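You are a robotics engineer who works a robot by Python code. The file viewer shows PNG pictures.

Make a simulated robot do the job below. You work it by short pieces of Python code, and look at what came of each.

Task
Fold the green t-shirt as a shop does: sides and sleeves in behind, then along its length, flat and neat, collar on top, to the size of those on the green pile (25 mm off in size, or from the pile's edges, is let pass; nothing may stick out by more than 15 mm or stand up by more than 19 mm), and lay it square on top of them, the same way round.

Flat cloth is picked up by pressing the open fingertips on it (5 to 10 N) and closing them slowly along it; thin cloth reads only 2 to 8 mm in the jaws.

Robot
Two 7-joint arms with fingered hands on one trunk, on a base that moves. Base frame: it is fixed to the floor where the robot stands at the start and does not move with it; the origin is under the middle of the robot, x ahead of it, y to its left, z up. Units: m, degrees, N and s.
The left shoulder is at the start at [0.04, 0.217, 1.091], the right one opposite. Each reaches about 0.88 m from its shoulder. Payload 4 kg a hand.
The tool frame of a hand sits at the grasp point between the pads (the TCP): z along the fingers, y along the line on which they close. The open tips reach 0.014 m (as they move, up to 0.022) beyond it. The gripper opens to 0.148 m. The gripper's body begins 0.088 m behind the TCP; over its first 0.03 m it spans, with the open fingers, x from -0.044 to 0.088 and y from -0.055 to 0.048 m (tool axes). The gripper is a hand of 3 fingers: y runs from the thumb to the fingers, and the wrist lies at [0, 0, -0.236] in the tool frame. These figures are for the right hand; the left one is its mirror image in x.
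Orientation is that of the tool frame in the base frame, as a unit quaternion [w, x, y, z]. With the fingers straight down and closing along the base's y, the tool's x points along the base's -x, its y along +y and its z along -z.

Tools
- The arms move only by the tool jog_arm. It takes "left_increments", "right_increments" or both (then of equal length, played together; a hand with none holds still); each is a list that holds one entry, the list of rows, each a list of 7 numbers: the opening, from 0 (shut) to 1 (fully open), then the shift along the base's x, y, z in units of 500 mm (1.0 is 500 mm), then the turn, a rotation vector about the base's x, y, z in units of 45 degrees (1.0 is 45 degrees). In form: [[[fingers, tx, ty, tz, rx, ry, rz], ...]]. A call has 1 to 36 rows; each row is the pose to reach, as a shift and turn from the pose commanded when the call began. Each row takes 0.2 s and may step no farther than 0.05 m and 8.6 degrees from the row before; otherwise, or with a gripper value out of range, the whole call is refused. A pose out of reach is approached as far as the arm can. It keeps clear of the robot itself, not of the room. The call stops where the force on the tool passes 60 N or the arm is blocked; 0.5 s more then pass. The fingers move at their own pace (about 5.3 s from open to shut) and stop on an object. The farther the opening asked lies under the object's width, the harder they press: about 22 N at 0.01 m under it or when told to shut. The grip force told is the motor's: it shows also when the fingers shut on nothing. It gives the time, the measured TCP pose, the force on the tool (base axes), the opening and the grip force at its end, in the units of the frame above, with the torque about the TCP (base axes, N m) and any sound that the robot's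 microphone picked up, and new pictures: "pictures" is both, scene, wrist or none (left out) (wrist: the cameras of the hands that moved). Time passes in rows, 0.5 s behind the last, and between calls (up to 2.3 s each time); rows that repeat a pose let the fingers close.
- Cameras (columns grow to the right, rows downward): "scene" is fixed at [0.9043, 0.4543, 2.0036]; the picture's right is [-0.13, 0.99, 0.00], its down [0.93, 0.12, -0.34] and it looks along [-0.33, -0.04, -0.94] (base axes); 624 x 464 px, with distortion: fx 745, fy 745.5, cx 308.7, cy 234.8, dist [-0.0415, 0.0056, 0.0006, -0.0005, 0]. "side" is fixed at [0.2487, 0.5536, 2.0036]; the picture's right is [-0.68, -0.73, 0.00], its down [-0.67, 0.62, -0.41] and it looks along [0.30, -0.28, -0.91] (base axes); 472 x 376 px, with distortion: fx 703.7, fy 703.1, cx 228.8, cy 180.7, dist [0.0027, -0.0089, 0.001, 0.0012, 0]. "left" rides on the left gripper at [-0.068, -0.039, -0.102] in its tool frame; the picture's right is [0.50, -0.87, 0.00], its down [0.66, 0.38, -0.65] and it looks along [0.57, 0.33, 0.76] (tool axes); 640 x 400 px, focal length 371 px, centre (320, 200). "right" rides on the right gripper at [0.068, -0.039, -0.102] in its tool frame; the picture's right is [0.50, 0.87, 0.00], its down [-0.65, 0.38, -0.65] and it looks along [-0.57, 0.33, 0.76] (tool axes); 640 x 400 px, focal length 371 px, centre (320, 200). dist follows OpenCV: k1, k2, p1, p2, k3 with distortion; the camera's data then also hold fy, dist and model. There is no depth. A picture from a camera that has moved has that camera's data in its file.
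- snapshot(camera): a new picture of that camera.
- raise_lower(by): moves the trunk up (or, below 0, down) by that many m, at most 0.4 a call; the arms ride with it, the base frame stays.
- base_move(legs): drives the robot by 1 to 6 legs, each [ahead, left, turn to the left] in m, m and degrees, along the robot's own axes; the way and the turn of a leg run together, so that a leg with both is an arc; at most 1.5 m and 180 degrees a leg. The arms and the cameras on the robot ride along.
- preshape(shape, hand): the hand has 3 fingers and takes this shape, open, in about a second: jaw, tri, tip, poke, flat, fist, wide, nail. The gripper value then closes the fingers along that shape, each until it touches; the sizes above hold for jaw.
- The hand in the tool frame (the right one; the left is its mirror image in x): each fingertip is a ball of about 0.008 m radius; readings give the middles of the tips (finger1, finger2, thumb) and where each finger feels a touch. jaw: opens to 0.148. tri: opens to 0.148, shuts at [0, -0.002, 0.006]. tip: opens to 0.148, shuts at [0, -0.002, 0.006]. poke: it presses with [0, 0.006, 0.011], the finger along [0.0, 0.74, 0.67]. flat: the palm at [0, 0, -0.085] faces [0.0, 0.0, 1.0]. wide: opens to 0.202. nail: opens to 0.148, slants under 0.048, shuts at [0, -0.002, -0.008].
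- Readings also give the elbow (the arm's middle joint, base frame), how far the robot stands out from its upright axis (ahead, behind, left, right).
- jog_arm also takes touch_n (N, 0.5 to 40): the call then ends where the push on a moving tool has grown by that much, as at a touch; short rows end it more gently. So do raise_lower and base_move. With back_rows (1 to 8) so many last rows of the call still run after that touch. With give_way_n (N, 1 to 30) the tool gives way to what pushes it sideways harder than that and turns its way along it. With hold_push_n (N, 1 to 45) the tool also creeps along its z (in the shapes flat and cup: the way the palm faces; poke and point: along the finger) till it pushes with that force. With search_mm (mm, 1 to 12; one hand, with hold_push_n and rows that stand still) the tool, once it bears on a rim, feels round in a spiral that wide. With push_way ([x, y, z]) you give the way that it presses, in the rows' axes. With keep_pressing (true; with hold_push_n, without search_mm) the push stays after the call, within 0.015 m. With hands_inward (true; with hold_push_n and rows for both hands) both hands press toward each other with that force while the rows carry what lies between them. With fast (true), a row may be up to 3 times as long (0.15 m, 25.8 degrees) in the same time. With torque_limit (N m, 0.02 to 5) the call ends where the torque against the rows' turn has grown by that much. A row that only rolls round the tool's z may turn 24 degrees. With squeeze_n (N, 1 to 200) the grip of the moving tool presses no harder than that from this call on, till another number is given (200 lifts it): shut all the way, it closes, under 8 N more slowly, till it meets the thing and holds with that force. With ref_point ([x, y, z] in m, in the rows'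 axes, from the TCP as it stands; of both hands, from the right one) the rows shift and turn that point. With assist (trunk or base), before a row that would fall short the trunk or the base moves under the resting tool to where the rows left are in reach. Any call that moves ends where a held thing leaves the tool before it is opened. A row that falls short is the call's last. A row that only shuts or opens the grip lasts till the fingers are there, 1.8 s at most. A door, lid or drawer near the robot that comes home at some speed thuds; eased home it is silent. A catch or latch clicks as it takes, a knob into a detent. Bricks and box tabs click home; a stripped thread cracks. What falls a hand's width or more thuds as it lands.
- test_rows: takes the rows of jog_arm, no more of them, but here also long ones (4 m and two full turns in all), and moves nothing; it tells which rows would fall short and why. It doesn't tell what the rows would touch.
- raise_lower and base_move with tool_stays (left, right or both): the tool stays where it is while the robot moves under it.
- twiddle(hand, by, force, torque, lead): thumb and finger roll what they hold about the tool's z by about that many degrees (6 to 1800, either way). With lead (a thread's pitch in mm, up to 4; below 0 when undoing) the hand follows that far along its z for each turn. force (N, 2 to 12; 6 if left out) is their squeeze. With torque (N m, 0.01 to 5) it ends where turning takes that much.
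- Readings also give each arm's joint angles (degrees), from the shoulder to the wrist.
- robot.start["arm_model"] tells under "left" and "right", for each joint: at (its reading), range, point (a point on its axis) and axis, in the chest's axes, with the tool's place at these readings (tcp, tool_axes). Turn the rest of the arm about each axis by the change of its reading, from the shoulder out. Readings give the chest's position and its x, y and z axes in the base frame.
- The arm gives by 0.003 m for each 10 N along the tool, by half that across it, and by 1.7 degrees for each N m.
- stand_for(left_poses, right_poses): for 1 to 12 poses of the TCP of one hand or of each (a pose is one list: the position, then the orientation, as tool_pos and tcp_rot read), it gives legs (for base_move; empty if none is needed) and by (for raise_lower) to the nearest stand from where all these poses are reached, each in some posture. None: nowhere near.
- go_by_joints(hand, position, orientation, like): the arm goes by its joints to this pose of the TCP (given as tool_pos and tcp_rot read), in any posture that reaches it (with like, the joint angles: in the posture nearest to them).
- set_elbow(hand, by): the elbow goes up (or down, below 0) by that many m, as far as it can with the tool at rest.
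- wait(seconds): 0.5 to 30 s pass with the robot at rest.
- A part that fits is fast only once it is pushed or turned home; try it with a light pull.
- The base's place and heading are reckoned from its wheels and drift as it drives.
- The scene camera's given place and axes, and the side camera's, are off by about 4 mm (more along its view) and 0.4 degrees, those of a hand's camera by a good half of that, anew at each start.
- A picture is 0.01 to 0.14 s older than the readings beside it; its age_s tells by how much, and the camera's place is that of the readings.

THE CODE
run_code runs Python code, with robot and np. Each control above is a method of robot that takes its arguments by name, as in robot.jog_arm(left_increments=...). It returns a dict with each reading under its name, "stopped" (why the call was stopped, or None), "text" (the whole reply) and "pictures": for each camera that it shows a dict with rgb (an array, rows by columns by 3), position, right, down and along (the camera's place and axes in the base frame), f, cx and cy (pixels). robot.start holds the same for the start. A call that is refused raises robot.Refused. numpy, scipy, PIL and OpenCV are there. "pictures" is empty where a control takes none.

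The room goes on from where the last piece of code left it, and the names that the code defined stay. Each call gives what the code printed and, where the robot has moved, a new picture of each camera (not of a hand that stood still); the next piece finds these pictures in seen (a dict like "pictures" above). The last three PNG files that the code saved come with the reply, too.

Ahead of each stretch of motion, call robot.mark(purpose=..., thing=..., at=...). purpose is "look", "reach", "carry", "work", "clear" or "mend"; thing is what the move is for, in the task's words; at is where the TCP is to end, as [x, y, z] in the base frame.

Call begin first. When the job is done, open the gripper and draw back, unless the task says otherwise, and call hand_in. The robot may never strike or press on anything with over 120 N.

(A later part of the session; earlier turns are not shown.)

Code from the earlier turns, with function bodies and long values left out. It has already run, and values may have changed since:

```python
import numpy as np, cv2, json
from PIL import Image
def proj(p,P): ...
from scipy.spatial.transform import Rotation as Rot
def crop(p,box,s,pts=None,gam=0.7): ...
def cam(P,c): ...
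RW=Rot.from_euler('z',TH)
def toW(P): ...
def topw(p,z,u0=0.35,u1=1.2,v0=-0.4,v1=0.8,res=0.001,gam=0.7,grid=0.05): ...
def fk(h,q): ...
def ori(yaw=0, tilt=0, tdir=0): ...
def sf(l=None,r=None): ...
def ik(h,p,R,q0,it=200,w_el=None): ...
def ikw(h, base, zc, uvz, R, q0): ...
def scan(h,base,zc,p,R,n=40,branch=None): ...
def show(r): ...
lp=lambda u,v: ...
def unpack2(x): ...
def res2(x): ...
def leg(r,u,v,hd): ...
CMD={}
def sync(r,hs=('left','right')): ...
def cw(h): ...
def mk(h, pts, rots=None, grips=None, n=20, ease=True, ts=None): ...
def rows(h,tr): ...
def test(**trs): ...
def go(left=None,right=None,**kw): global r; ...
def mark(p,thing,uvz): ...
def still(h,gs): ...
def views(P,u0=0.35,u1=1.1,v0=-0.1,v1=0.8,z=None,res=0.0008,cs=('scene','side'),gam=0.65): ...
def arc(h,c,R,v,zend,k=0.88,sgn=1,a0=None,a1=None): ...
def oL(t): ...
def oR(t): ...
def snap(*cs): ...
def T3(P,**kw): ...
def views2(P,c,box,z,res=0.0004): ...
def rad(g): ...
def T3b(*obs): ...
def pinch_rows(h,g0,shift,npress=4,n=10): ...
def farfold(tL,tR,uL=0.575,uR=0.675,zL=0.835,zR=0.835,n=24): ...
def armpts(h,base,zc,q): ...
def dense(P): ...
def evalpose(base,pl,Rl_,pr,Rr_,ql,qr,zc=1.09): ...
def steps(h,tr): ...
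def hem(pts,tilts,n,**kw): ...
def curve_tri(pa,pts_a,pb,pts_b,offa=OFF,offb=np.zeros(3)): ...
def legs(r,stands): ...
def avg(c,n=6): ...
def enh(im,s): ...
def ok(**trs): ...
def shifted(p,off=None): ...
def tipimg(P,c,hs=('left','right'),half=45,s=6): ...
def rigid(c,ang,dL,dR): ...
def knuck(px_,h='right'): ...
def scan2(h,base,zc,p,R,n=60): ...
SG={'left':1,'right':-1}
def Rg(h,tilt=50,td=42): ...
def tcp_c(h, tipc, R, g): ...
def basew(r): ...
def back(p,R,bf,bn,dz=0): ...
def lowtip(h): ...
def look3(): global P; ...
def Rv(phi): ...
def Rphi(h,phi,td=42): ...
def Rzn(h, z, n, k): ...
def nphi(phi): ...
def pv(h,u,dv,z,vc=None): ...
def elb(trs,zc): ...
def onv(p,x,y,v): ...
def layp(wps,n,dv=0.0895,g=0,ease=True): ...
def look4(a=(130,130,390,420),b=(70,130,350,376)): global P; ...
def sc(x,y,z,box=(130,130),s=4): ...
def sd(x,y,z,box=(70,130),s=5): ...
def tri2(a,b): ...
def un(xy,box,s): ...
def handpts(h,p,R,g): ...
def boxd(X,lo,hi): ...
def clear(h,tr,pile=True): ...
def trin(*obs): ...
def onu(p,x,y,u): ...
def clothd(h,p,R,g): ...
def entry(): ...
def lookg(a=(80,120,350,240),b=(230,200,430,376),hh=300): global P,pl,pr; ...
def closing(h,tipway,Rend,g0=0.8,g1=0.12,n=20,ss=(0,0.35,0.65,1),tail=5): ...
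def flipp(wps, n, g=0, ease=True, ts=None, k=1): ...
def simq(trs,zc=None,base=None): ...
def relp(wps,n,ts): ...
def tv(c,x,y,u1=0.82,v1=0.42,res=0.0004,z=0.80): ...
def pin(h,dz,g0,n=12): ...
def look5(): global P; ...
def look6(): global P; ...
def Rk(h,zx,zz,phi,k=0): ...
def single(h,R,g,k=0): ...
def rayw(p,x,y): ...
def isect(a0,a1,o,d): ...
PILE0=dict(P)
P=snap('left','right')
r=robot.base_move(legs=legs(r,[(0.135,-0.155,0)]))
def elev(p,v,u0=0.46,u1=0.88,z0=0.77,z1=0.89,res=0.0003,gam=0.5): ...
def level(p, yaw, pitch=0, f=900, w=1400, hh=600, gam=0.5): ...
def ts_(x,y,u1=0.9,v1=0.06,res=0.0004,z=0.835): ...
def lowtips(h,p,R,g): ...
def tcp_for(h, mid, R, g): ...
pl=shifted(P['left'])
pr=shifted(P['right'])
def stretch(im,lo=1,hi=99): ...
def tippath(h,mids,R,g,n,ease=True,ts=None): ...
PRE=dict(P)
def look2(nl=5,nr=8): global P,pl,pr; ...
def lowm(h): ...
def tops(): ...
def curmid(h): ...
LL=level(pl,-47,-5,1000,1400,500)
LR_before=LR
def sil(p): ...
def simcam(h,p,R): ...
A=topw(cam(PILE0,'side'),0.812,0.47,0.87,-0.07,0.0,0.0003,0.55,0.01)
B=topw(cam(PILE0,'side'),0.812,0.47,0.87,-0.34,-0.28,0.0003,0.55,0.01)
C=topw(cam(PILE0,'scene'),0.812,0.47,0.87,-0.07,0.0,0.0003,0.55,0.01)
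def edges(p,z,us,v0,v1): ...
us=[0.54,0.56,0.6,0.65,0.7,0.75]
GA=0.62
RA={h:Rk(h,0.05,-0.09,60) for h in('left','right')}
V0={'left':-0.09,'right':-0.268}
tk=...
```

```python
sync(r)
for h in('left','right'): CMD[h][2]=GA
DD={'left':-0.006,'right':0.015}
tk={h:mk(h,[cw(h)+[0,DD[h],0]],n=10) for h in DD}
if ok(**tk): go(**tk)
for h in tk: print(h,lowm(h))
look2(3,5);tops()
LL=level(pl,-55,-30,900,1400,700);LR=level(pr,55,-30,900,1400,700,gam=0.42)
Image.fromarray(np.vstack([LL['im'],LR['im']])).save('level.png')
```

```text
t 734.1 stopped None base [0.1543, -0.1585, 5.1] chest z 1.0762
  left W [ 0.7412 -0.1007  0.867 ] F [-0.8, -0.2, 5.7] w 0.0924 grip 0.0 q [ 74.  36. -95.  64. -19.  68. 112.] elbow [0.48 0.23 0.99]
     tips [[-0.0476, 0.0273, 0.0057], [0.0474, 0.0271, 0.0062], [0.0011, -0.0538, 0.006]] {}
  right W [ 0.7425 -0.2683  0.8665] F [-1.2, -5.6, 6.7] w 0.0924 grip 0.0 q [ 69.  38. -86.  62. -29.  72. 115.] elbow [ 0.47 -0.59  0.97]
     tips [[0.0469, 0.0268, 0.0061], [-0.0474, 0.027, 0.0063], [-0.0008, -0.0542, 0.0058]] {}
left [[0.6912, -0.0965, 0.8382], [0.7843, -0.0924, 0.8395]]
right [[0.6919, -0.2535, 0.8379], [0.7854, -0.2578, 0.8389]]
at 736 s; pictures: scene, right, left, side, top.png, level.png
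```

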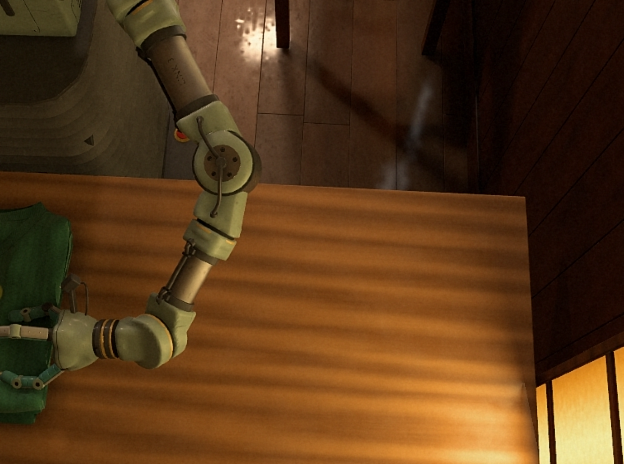

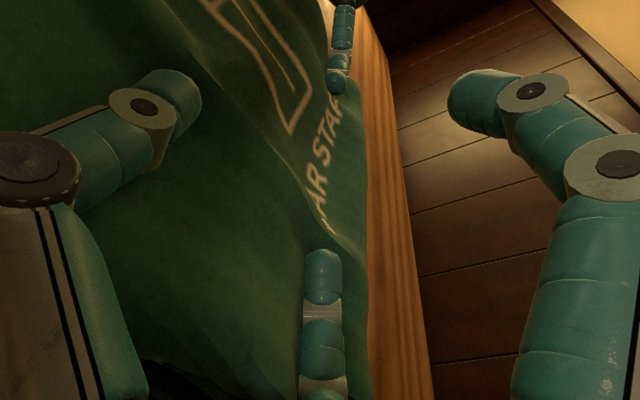

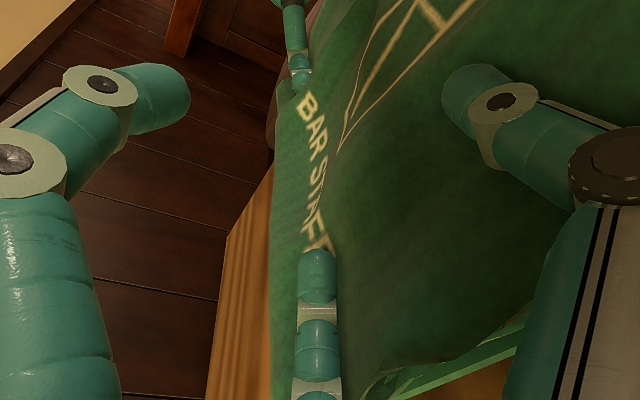

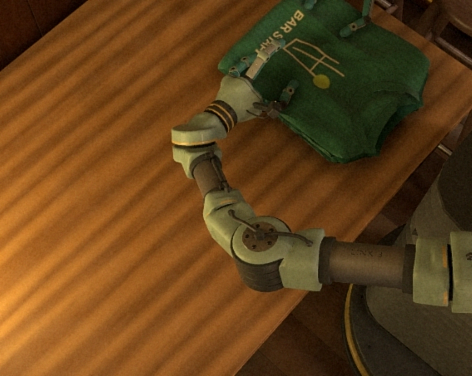

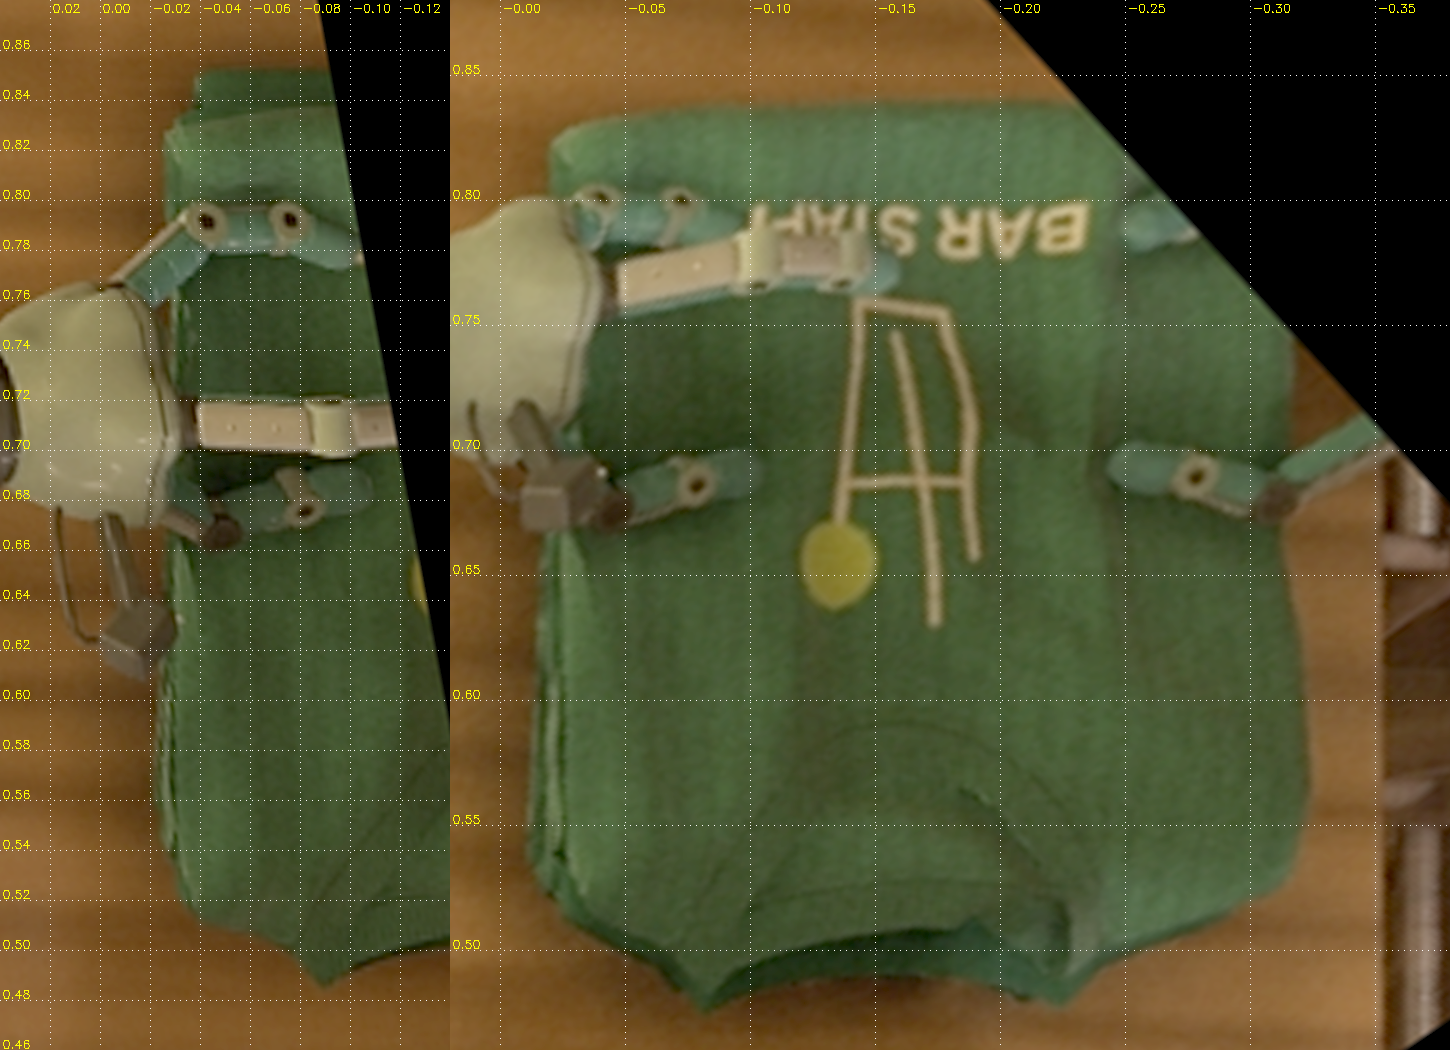

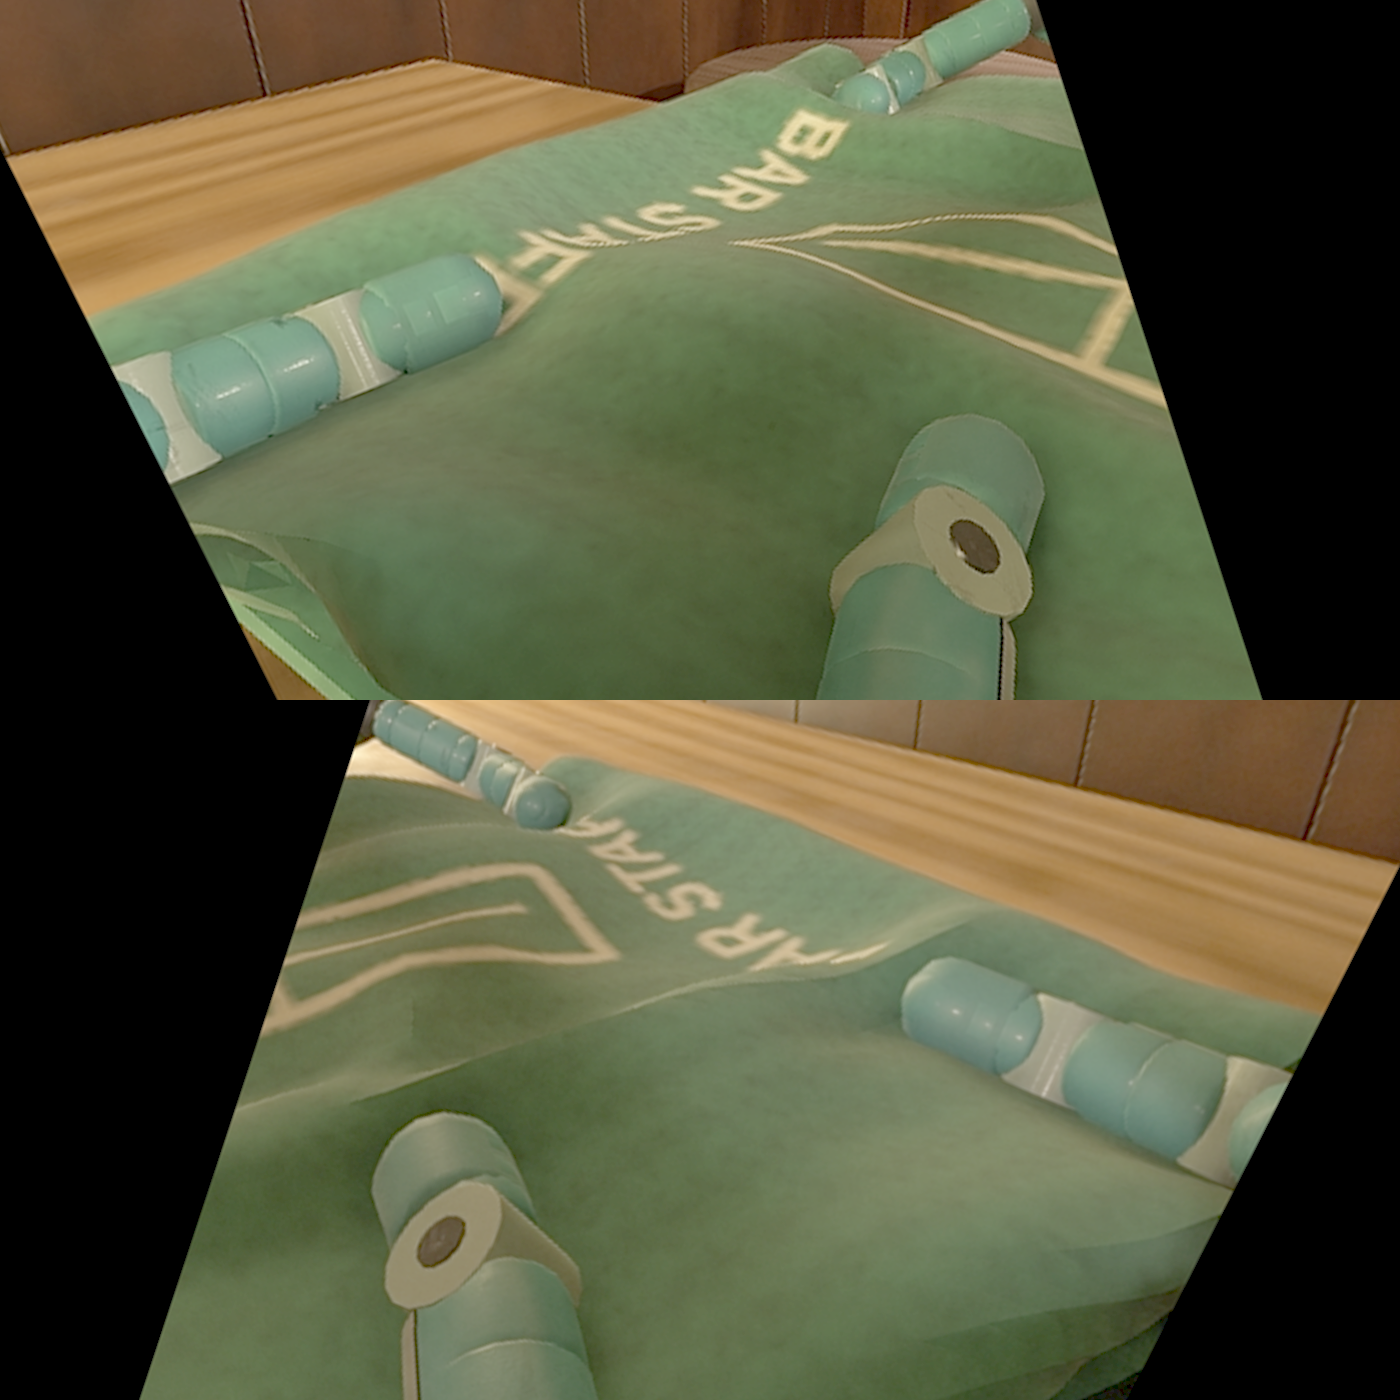

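```python
sync(r)
for h in('left','right'): CMD[h][2]=GA
GB=0.5;RB={h:Rk(h,0.0,-0.1,60) for h in('left','right')}
V0={'left':-0.087,'right':-0.267}
tk={}
for h in RB:
    m=curmid(h)
    tk[h]=tippath(h,[m+[-0.002,0,0.03],(0.67,(m[1]+V0[h])/2,0.882),(0.594,V0[h],0.872)],[CMD[h][1],Rk(h,0.03,-0.1,60),RB[h]],[GA,0.56,GB],14)
    print(h,lowtips(h,*tk[h][-1]).round(4).tolist())
print([steps(h,tk[h]) for h in tk],[clear(h,tk[h]) for h in tk])
mark('work','narrow the green t-shirt to the pile',tk['left'][-1][0]+[0,-0.006,-0.032])
if ok(**tk): go(**tk)
look2(3,6);tops()
LL=level(pl,-45,-28,900,1400,700);LR=level(pr,35,-28,800,1400,700,gam=0.42)
Image.fromarray(np.vstack([LL['im'],LR['im']])).save('level.png')
```

```text
left [[0.633, -0.087, 0.8719], [0.555, -0.087, 0.8721], [0.5941, -0.0937, 0.9392]]
right [[0.633, -0.267, 0.8719], [0.555, -0.267, 0.8721], [0.5941, -0.2603, 0.9392]]
[(np.float64(0.0205), np.float64(0.35)), (np.float64(0.0207), np.float64(0.35))] [(0.0223, 0, 'thumb'), (0.0219, 0, 'thumb')]
t 739.4 stopped None base [0.1543, -0.1585, 5.1] chest z 1.0762
  left W [ 0.5985 -0.0947  0.8931] F [0.1, -2.9, 1.3] w 0.0741 grip 0.2 q [ 72.  55. -95. 103. -15.  46. 118.] elbow [0.41 0.33 1.  ]
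     tips [[-0.039, 0.0227, 0.0061], [0.039, 0.0219, 0.006], [-0.0004, -0.0452, 0.0055]] {}
  right W [ 0.5978 -0.2775  0.8931] F [-1.5, -1.3, 0.7] w 0.0741 grip 0.0 q [ 65.  58. -86. 102. -24.  52. 123.] elbow [ 0.38 -0.68  0.99]
     tips [[0.0397, 0.0226, 0.0057], [-0.0387, 0.0222, 0.0054], [0.0003, -0.0451, 0.0058]] {}
at 739 s; pictures: scene, right, left, side, top.png, level.png
```

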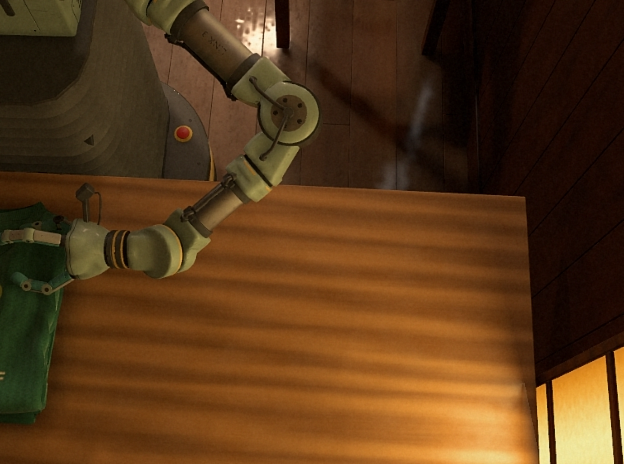

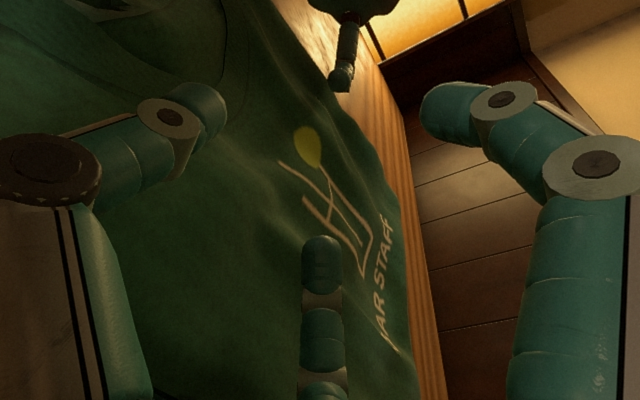

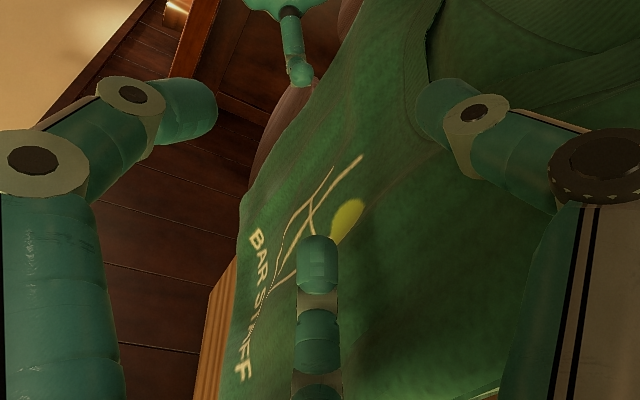

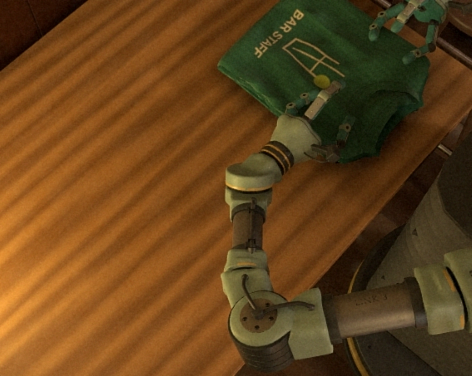

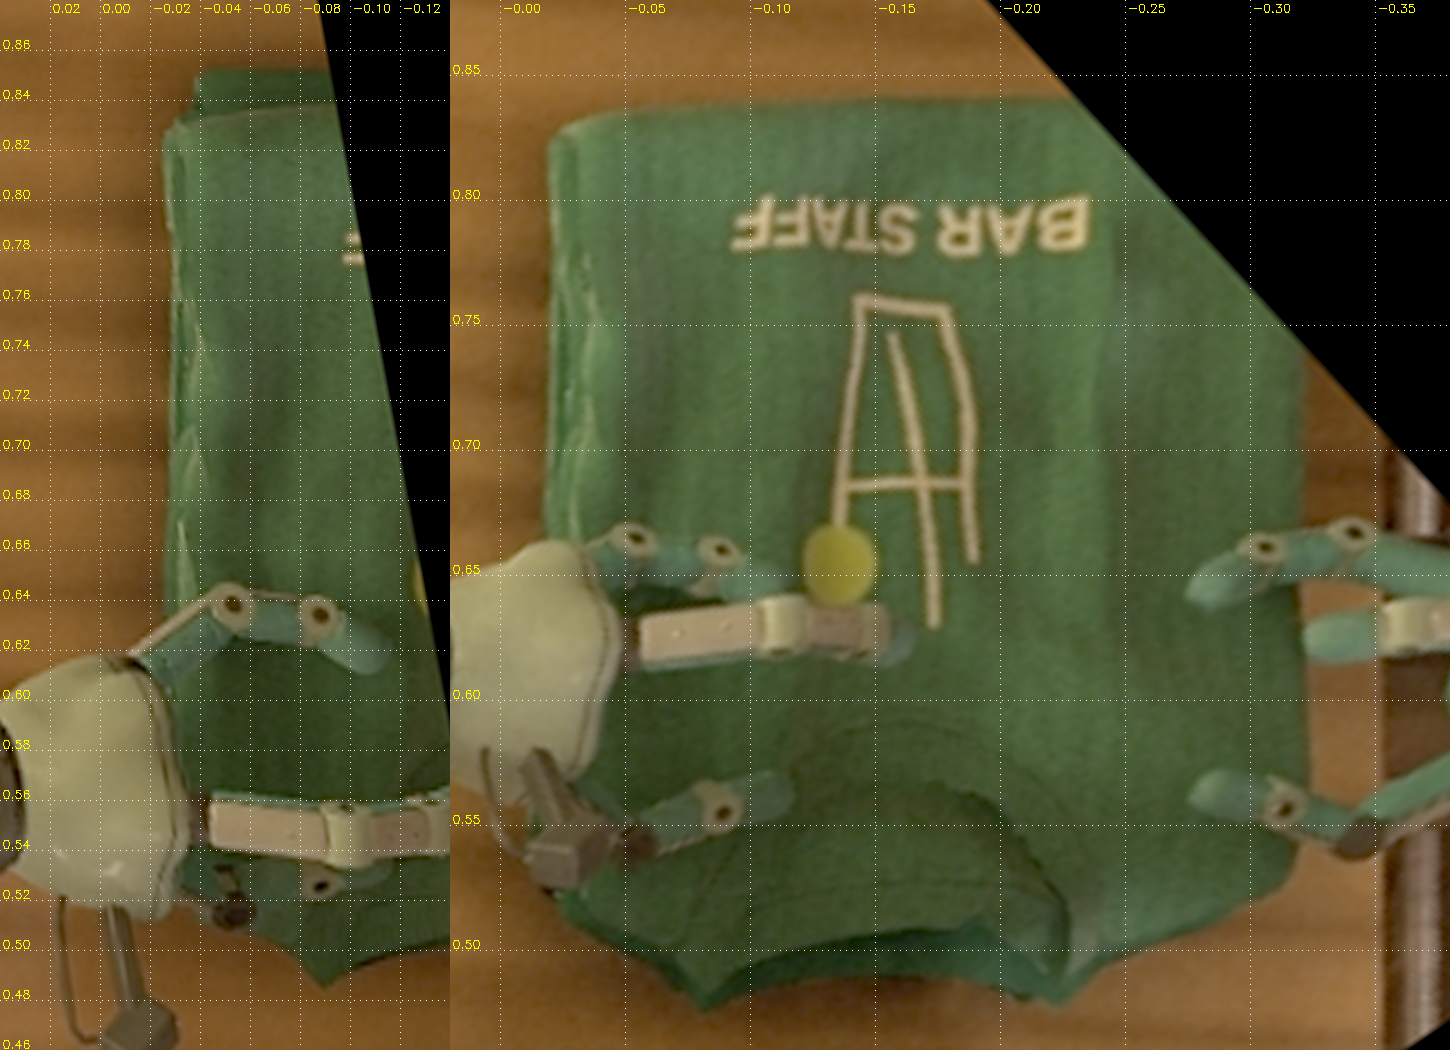

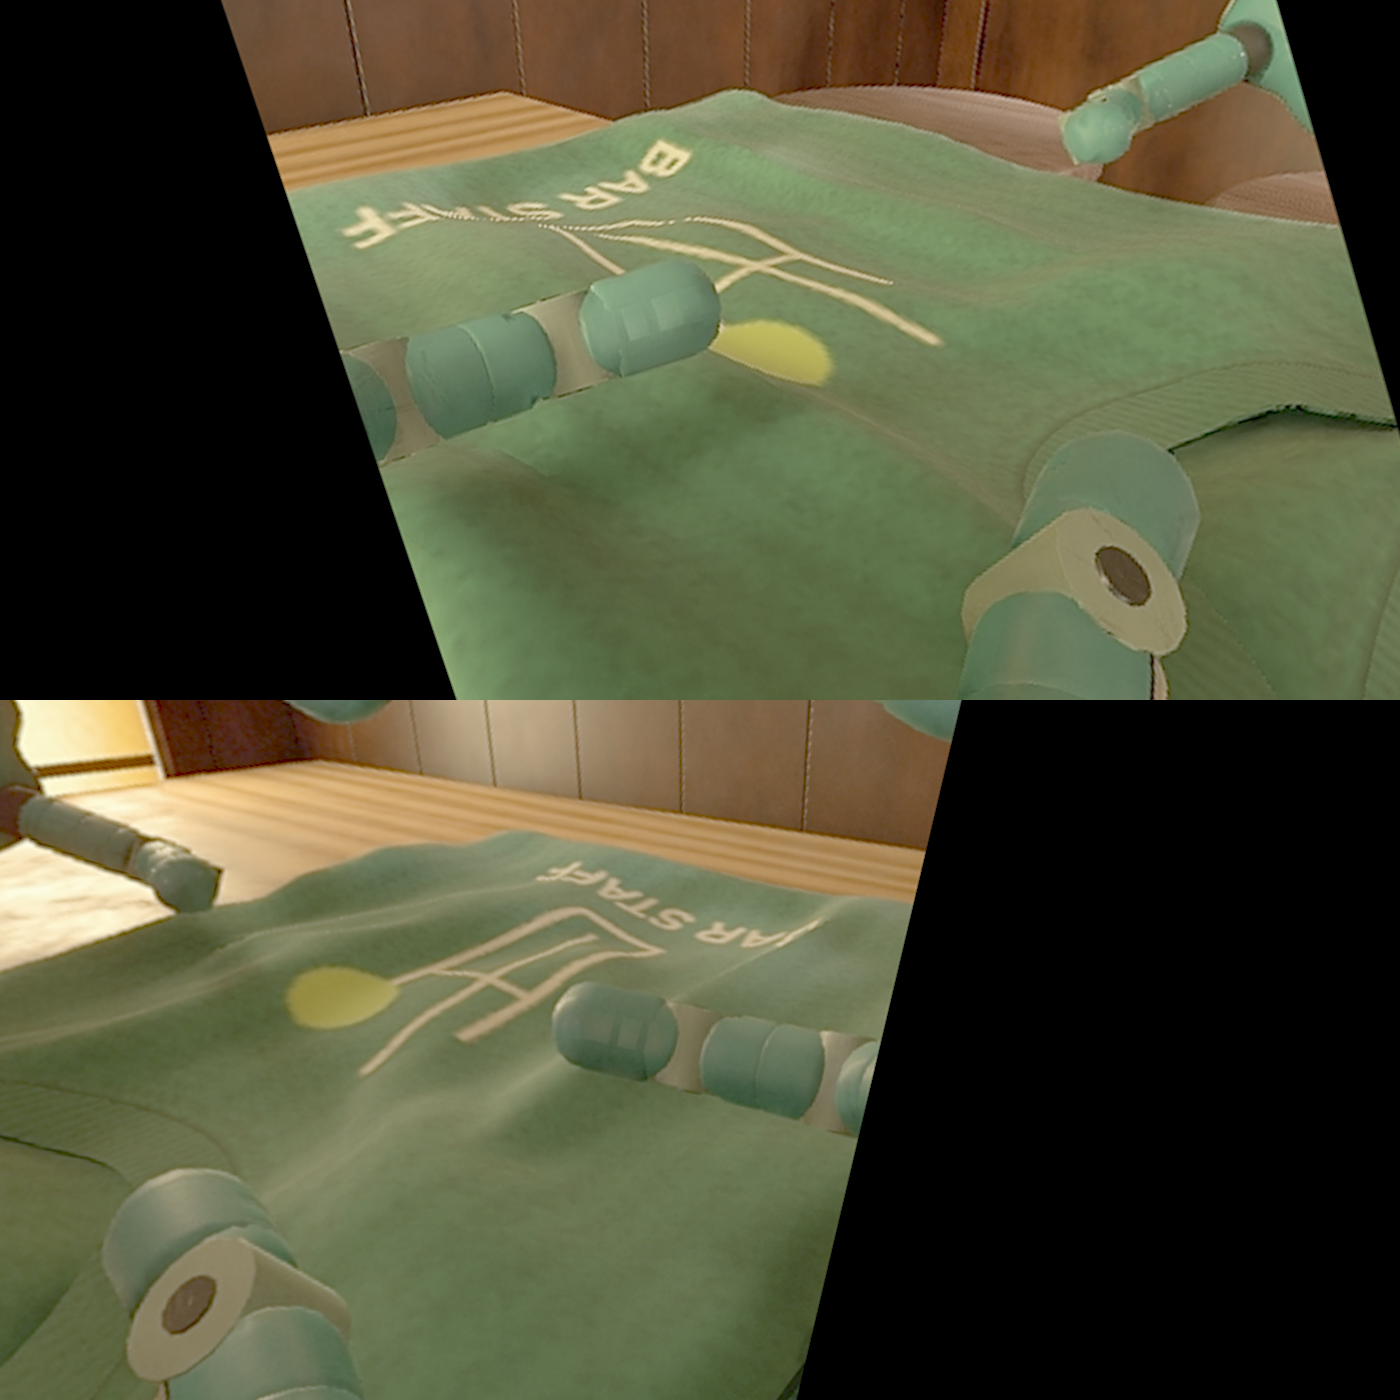

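```python
RT={h:Rk(h,0.0,-0.62,57) for h in('left','right')}
GP={'left':0.36,'right':0.72};ST={'left':(0.59,0.004,0.825),'right':(0.678,-0.353,0.819)}
tk={}
for h in RT:
    m=curmid(h);e=np.array(ST[h]);s=SG[h]
    tk[h]=tippath(h,[((m[0]+e[0])/2,m[1]+(e[1]-m[1])*0.65,0.874),(e[0],e[1]+s*0.002,0.852),e],[Rk(h,0,-0.38,58.5),Rk(h,0,-0.57,57.3),RT[h]],[(GB+GP[h])/2,GP[h],GP[h]],16)
    print(h,[lowtips(h,*t)[0].round(3).tolist() for t in tk[h][::2]],lowtips(h,*tk[h][-1]).round(4).tolist())
print([steps(h,tk[h]) for h in tk],[clear(h,tk[h]) for h in tk]);simq(tk)
mark('reach','hem creases of the green t-shirt',tk['left'][-1][0])
if ok(**tk): go(**tk)
for h in tk: print(h,lowm(h))
look2(5,12);print(toW(pl['position']),toW(pr['position']))
Image.fromarray(np.vstack([elev(pl,-0.03,0.5,0.86,0.79,0.88,0.00027),elev(pr,-0.32,0.5,0.86,0.79,0.88,0.00027,0.38)])).save('e.png')
Image.fromarray(np.vstack([crop(P['left'],(0,0,640,330),2,gam=0.5),crop(P['right'],(0,0,640,330),2,gam=0.42)])).save('hands.png');tops()
```

```text
left [[0.633, -0.083, 0.872], [0.631, -0.069, 0.872], [0.629, -0.051, 0.873], [0.627, -0.031, 0.874], [0.624, -0.01, 0.869], [0.621, 0.005, 0.855], [0.62, 0.006, 0.841], [0.62, 0.005, 0.829]] [[0.62, 0.0043, 0.8245], [0.56, 0.0037, 0.8255], [0.591, -0.0234, 0.8692]]
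right [[0.636, -0.271, 0.873], [0.646, -0.285, 0.874], [0.662, -0.303, 0.875], [0.681, -0.322, 0.874], [0.708, -0.341, 0.867], [0.729, -0.354, 0.855], [0.731, -0.356, 0.84], [0.731, -0.354, 0.824]] [[0.7311, -0.3535, 0.8181], [0.6249, -0.3525, 0.8199], [0.6798, -0.3046, 0.8971]]
[(np.float64(0.0117), np.float64(2.74)), (np.float64(0.0157), np.float64(2.86))] [(0.0311, 15, 'thumb'), (0.0261, 15, 'f1')]
left min [  74.   55. -116.  102.  -39.   47.  119.] max [ 95.  61. -97. 104. -16.  52. 139.] end [  93.   59. -116.  103.  -39.   48.  139.] err 0.0002 elbow v [0.337 0.362]
right min [  67.   52. -100.   80.  -48.   54.  124.] max [ 86.  59. -87. 100. -26.  70. 135.] end [  84.   52. -100.   80.  -48.   68.  134.] err 0.0001 elbow v [-0.676 -0.646]
t 743.2 stopped None base [0.1543, -0.1585, 5.1] chest z 1.0762
  left W [ 0.5946 -0.0111  0.8409] F [-0.5, -2.1, 1.7] w 0.0519 grip 0.0 q [  93.   60. -115.  104.  -40.   48.  140.] elbow [0.39 0.35 1.07]
     tips [[-0.0302, 0.0171, 0.0049], [0.0297, 0.0178, 0.0059], [0.0, -0.0333, 0.0061]] {}
  right W [ 0.6819 -0.3487  0.8466] F [-1.5, -0.3, 0.0] w 0.1049 grip 0.1 q [ 83.  52. -99.  81. -48.  68. 135.] elbow [ 0.43 -0.66  1.04]
     tips [[0.0522, 0.0297, 0.0057], [-0.0531, 0.0315, 0.0065], [-0.0003, -0.0615, 0.0059]] {}
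left [[0.62, 0.0023, 0.8228], [0.5609, 0.0015, 0.8241]]
right [[0.7302, -0.3497, 0.8157], [0.6233, -0.3497, 0.8186]]
[0.5224 0.0655 0.9298] [ 0.6112 -0.4049  0.9348]
at 743 s; pictures: scene, right, left, side, e.png, hands.png, top.png
```

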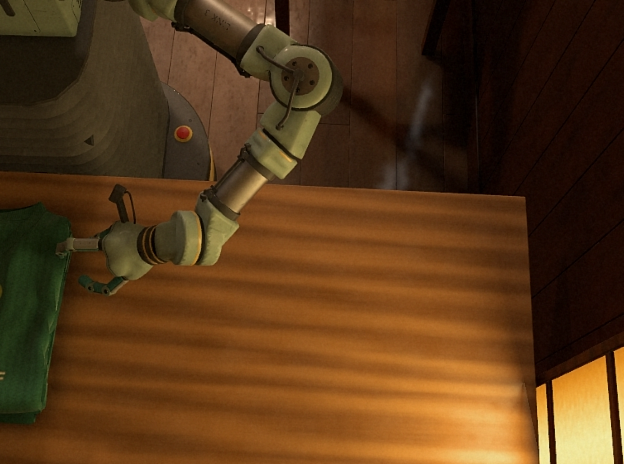

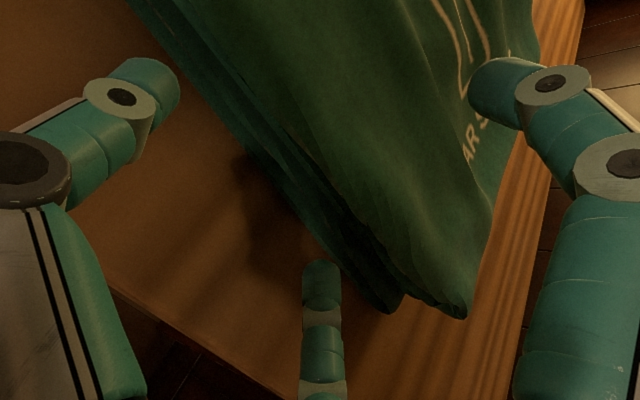

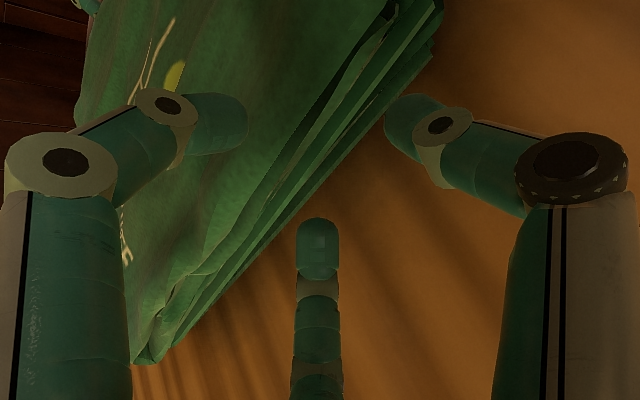

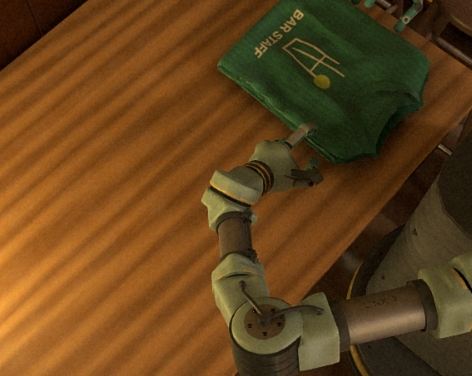

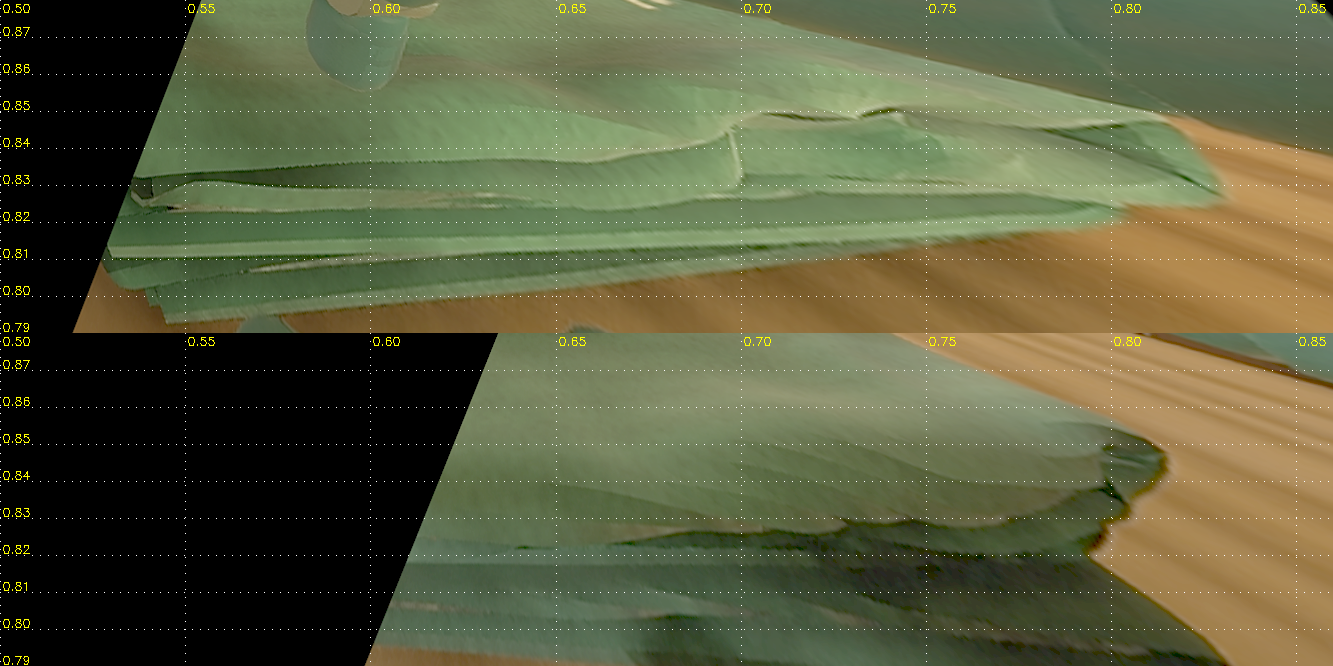

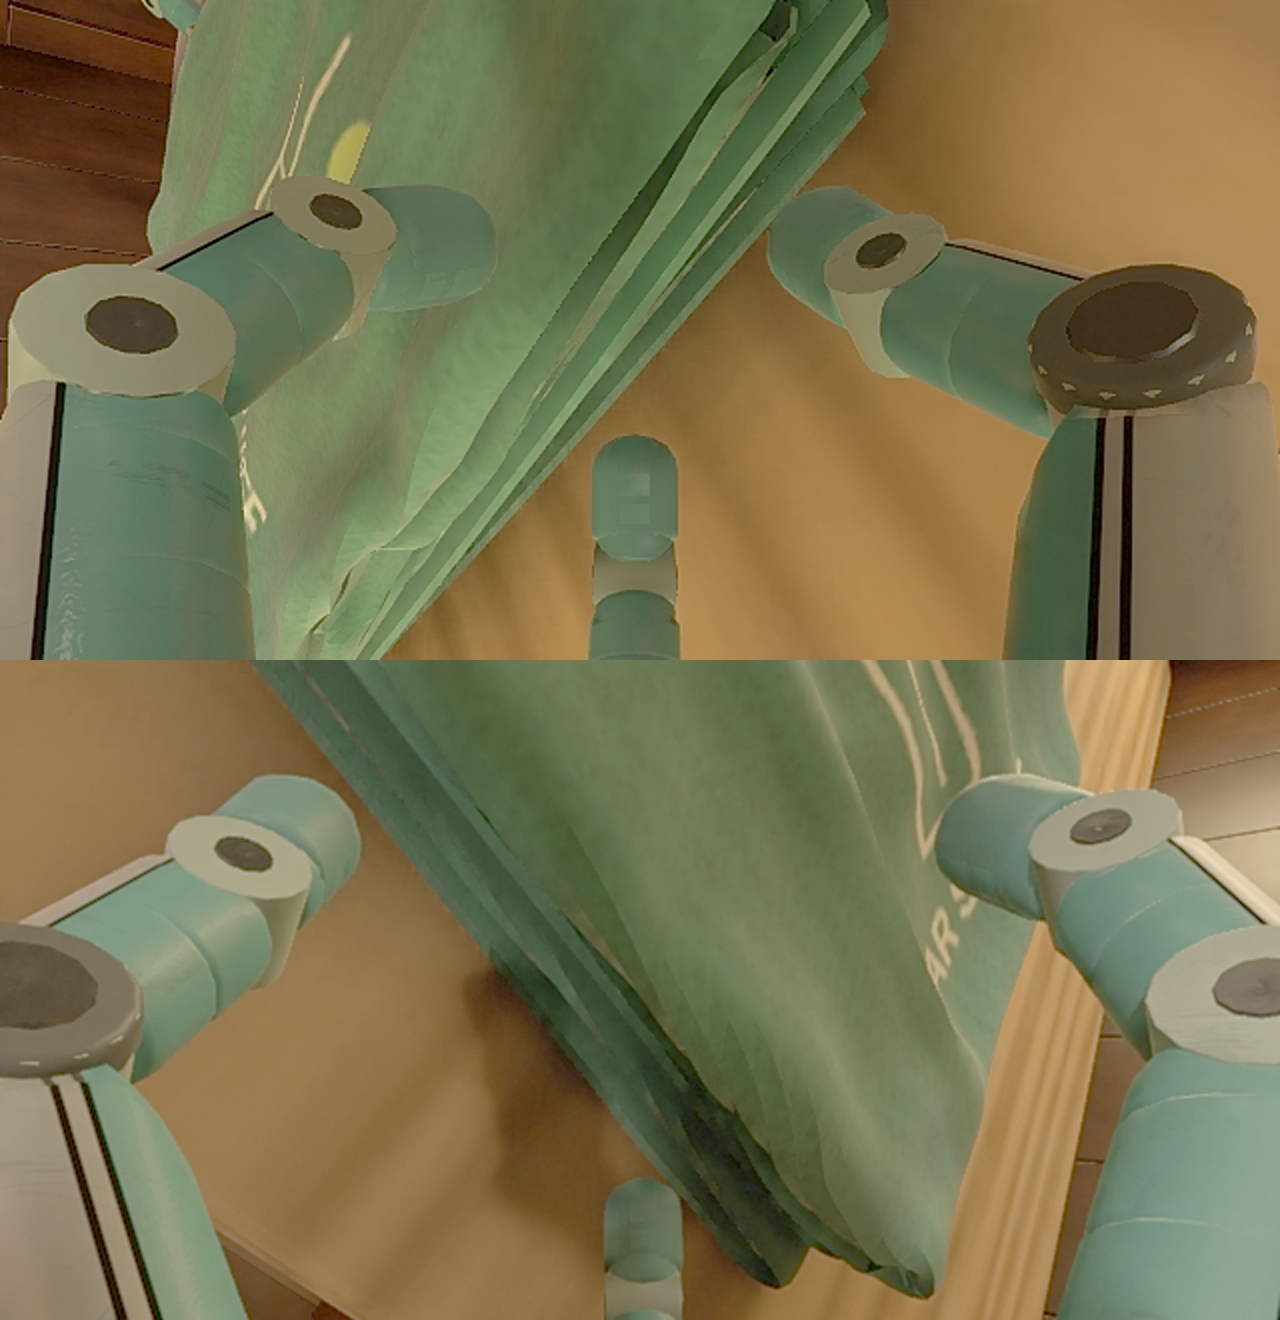

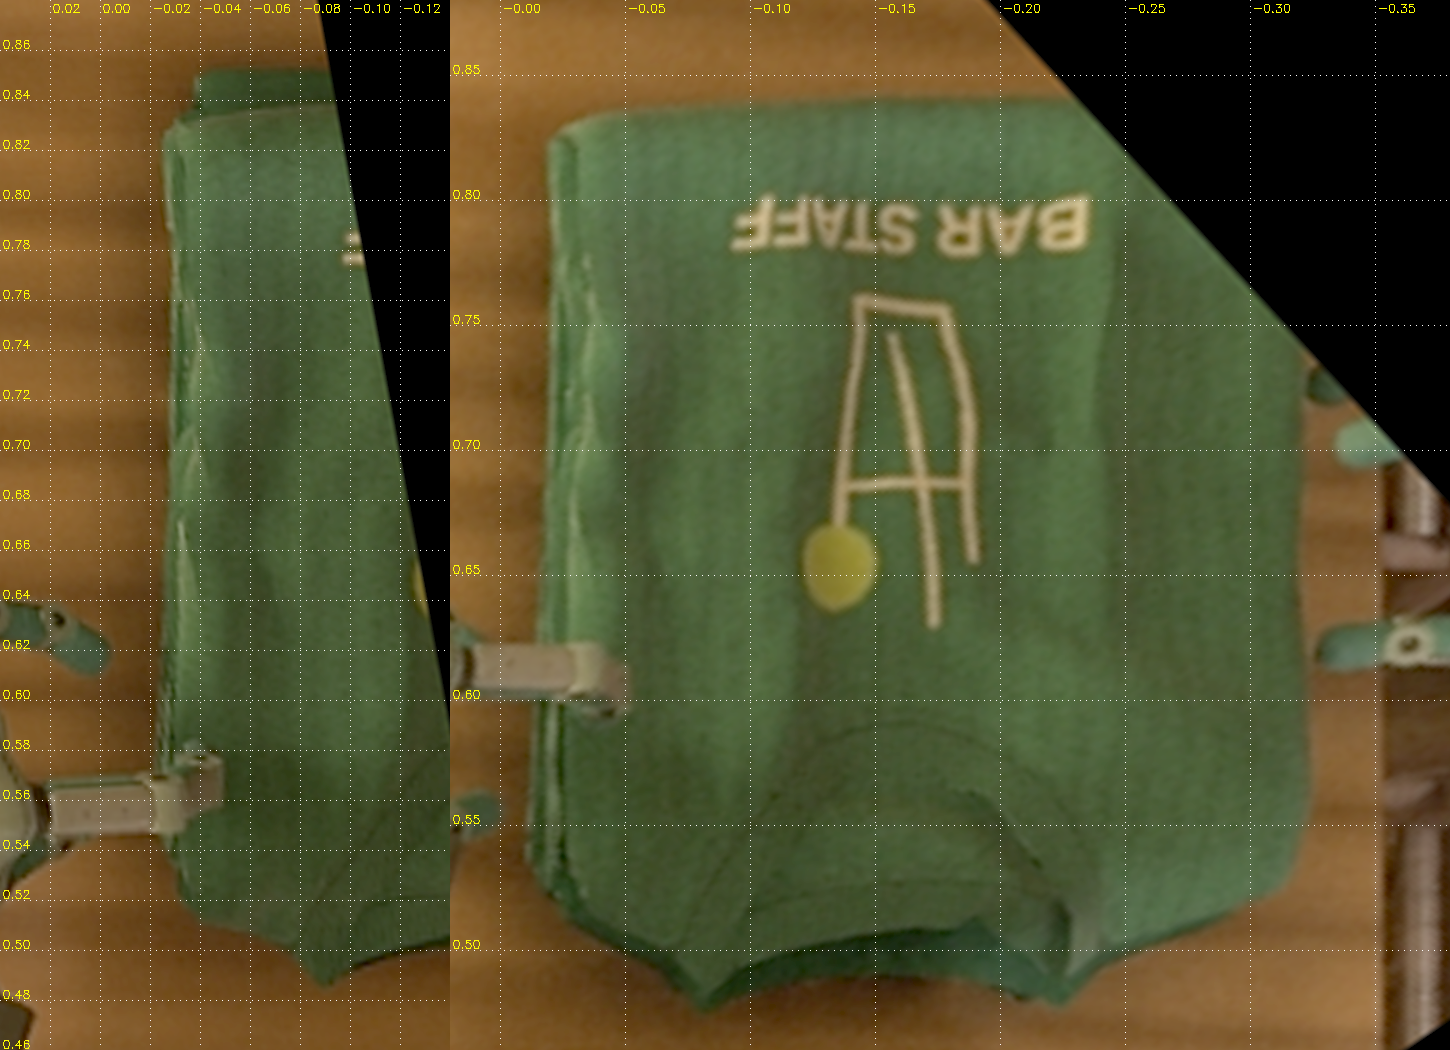

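```python
h='right';sync(r,[h]);CMD[h][2]=GP[h]
def rolled(h,R,deg):
    best=None
    for s in(1,-1):
        Rn=R*Rot.from_euler('z',s*deg,degrees=True);L=lowtips(h,np.zeros(3),Rn,CMD[h][2])
        d=abs(L[0,2]-L[1,2])
        if best is None or d<best[0]: best=(d,Rn)
    return best[1]
RP=rolled(h,CMD[h][1],1.8);print(lowtips(h,cw(h),RP,GP[h]).round(4).tolist())
tr=tippath(h,[(0.677,-0.346,0.833),(0.677,-0.334,0.8355),(0.677,-0.306,0.8325)],RP,GP[h],16,ts=[0,0.2,0.38,1])
print(steps(h,tr),clear(h,tr))
mark('work','tuck in the right side of the green t-shirt',tr[-1][0])
if ok(right=tr): go(right=tr)
print(lowm(h))
look2(2,10);tops()
Image.fromarray(crop(P['right'],(0,0,640,400),2,gam=0.42)).save('hands.png')
```

```text
[[0.7304, -0.3495, 0.8171], [0.6243, -0.3502, 0.8175], [0.6773, -0.3024, 0.896]]
(np.float64(0.006), np.float64(0.57)) (0.0083, 15, 'f1')
t 746.7 stopped None base [0.1543, -0.1586, 5.1] chest z 1.0762
  left W [ 0.5946 -0.011   0.8409] F [-0.8, -2.4, 1.5] w 0.0519 grip 0.1 q [  93.   60. -115.  104.  -40.   48.  140.] elbow [0.39 0.35 1.07]
     tips [[-0.0302, 0.0171, 0.0049], [0.0297, 0.0178, 0.0059], [0.0, -0.0333, 0.0061]] {}
  right W [ 0.6821 -0.3058  0.862 ] F [-0.5, -2.4, 1.2] w 0.1065 grip 0.0 q [ 85.  49. -99.  85. -48.  61. 141.] elbow [ 0.44 -0.65  1.05]
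     tips [[0.0522, 0.0297, 0.0057], [-0.0531, 0.0315, 0.0065], [-0.0003, -0.0615, 0.0059]] {}
[[0.6245, -0.3075, 0.8324], [0.7315, -0.306, 0.8327]]
at 747 s; pictures: scene, right, side, top.png, hands.png
```

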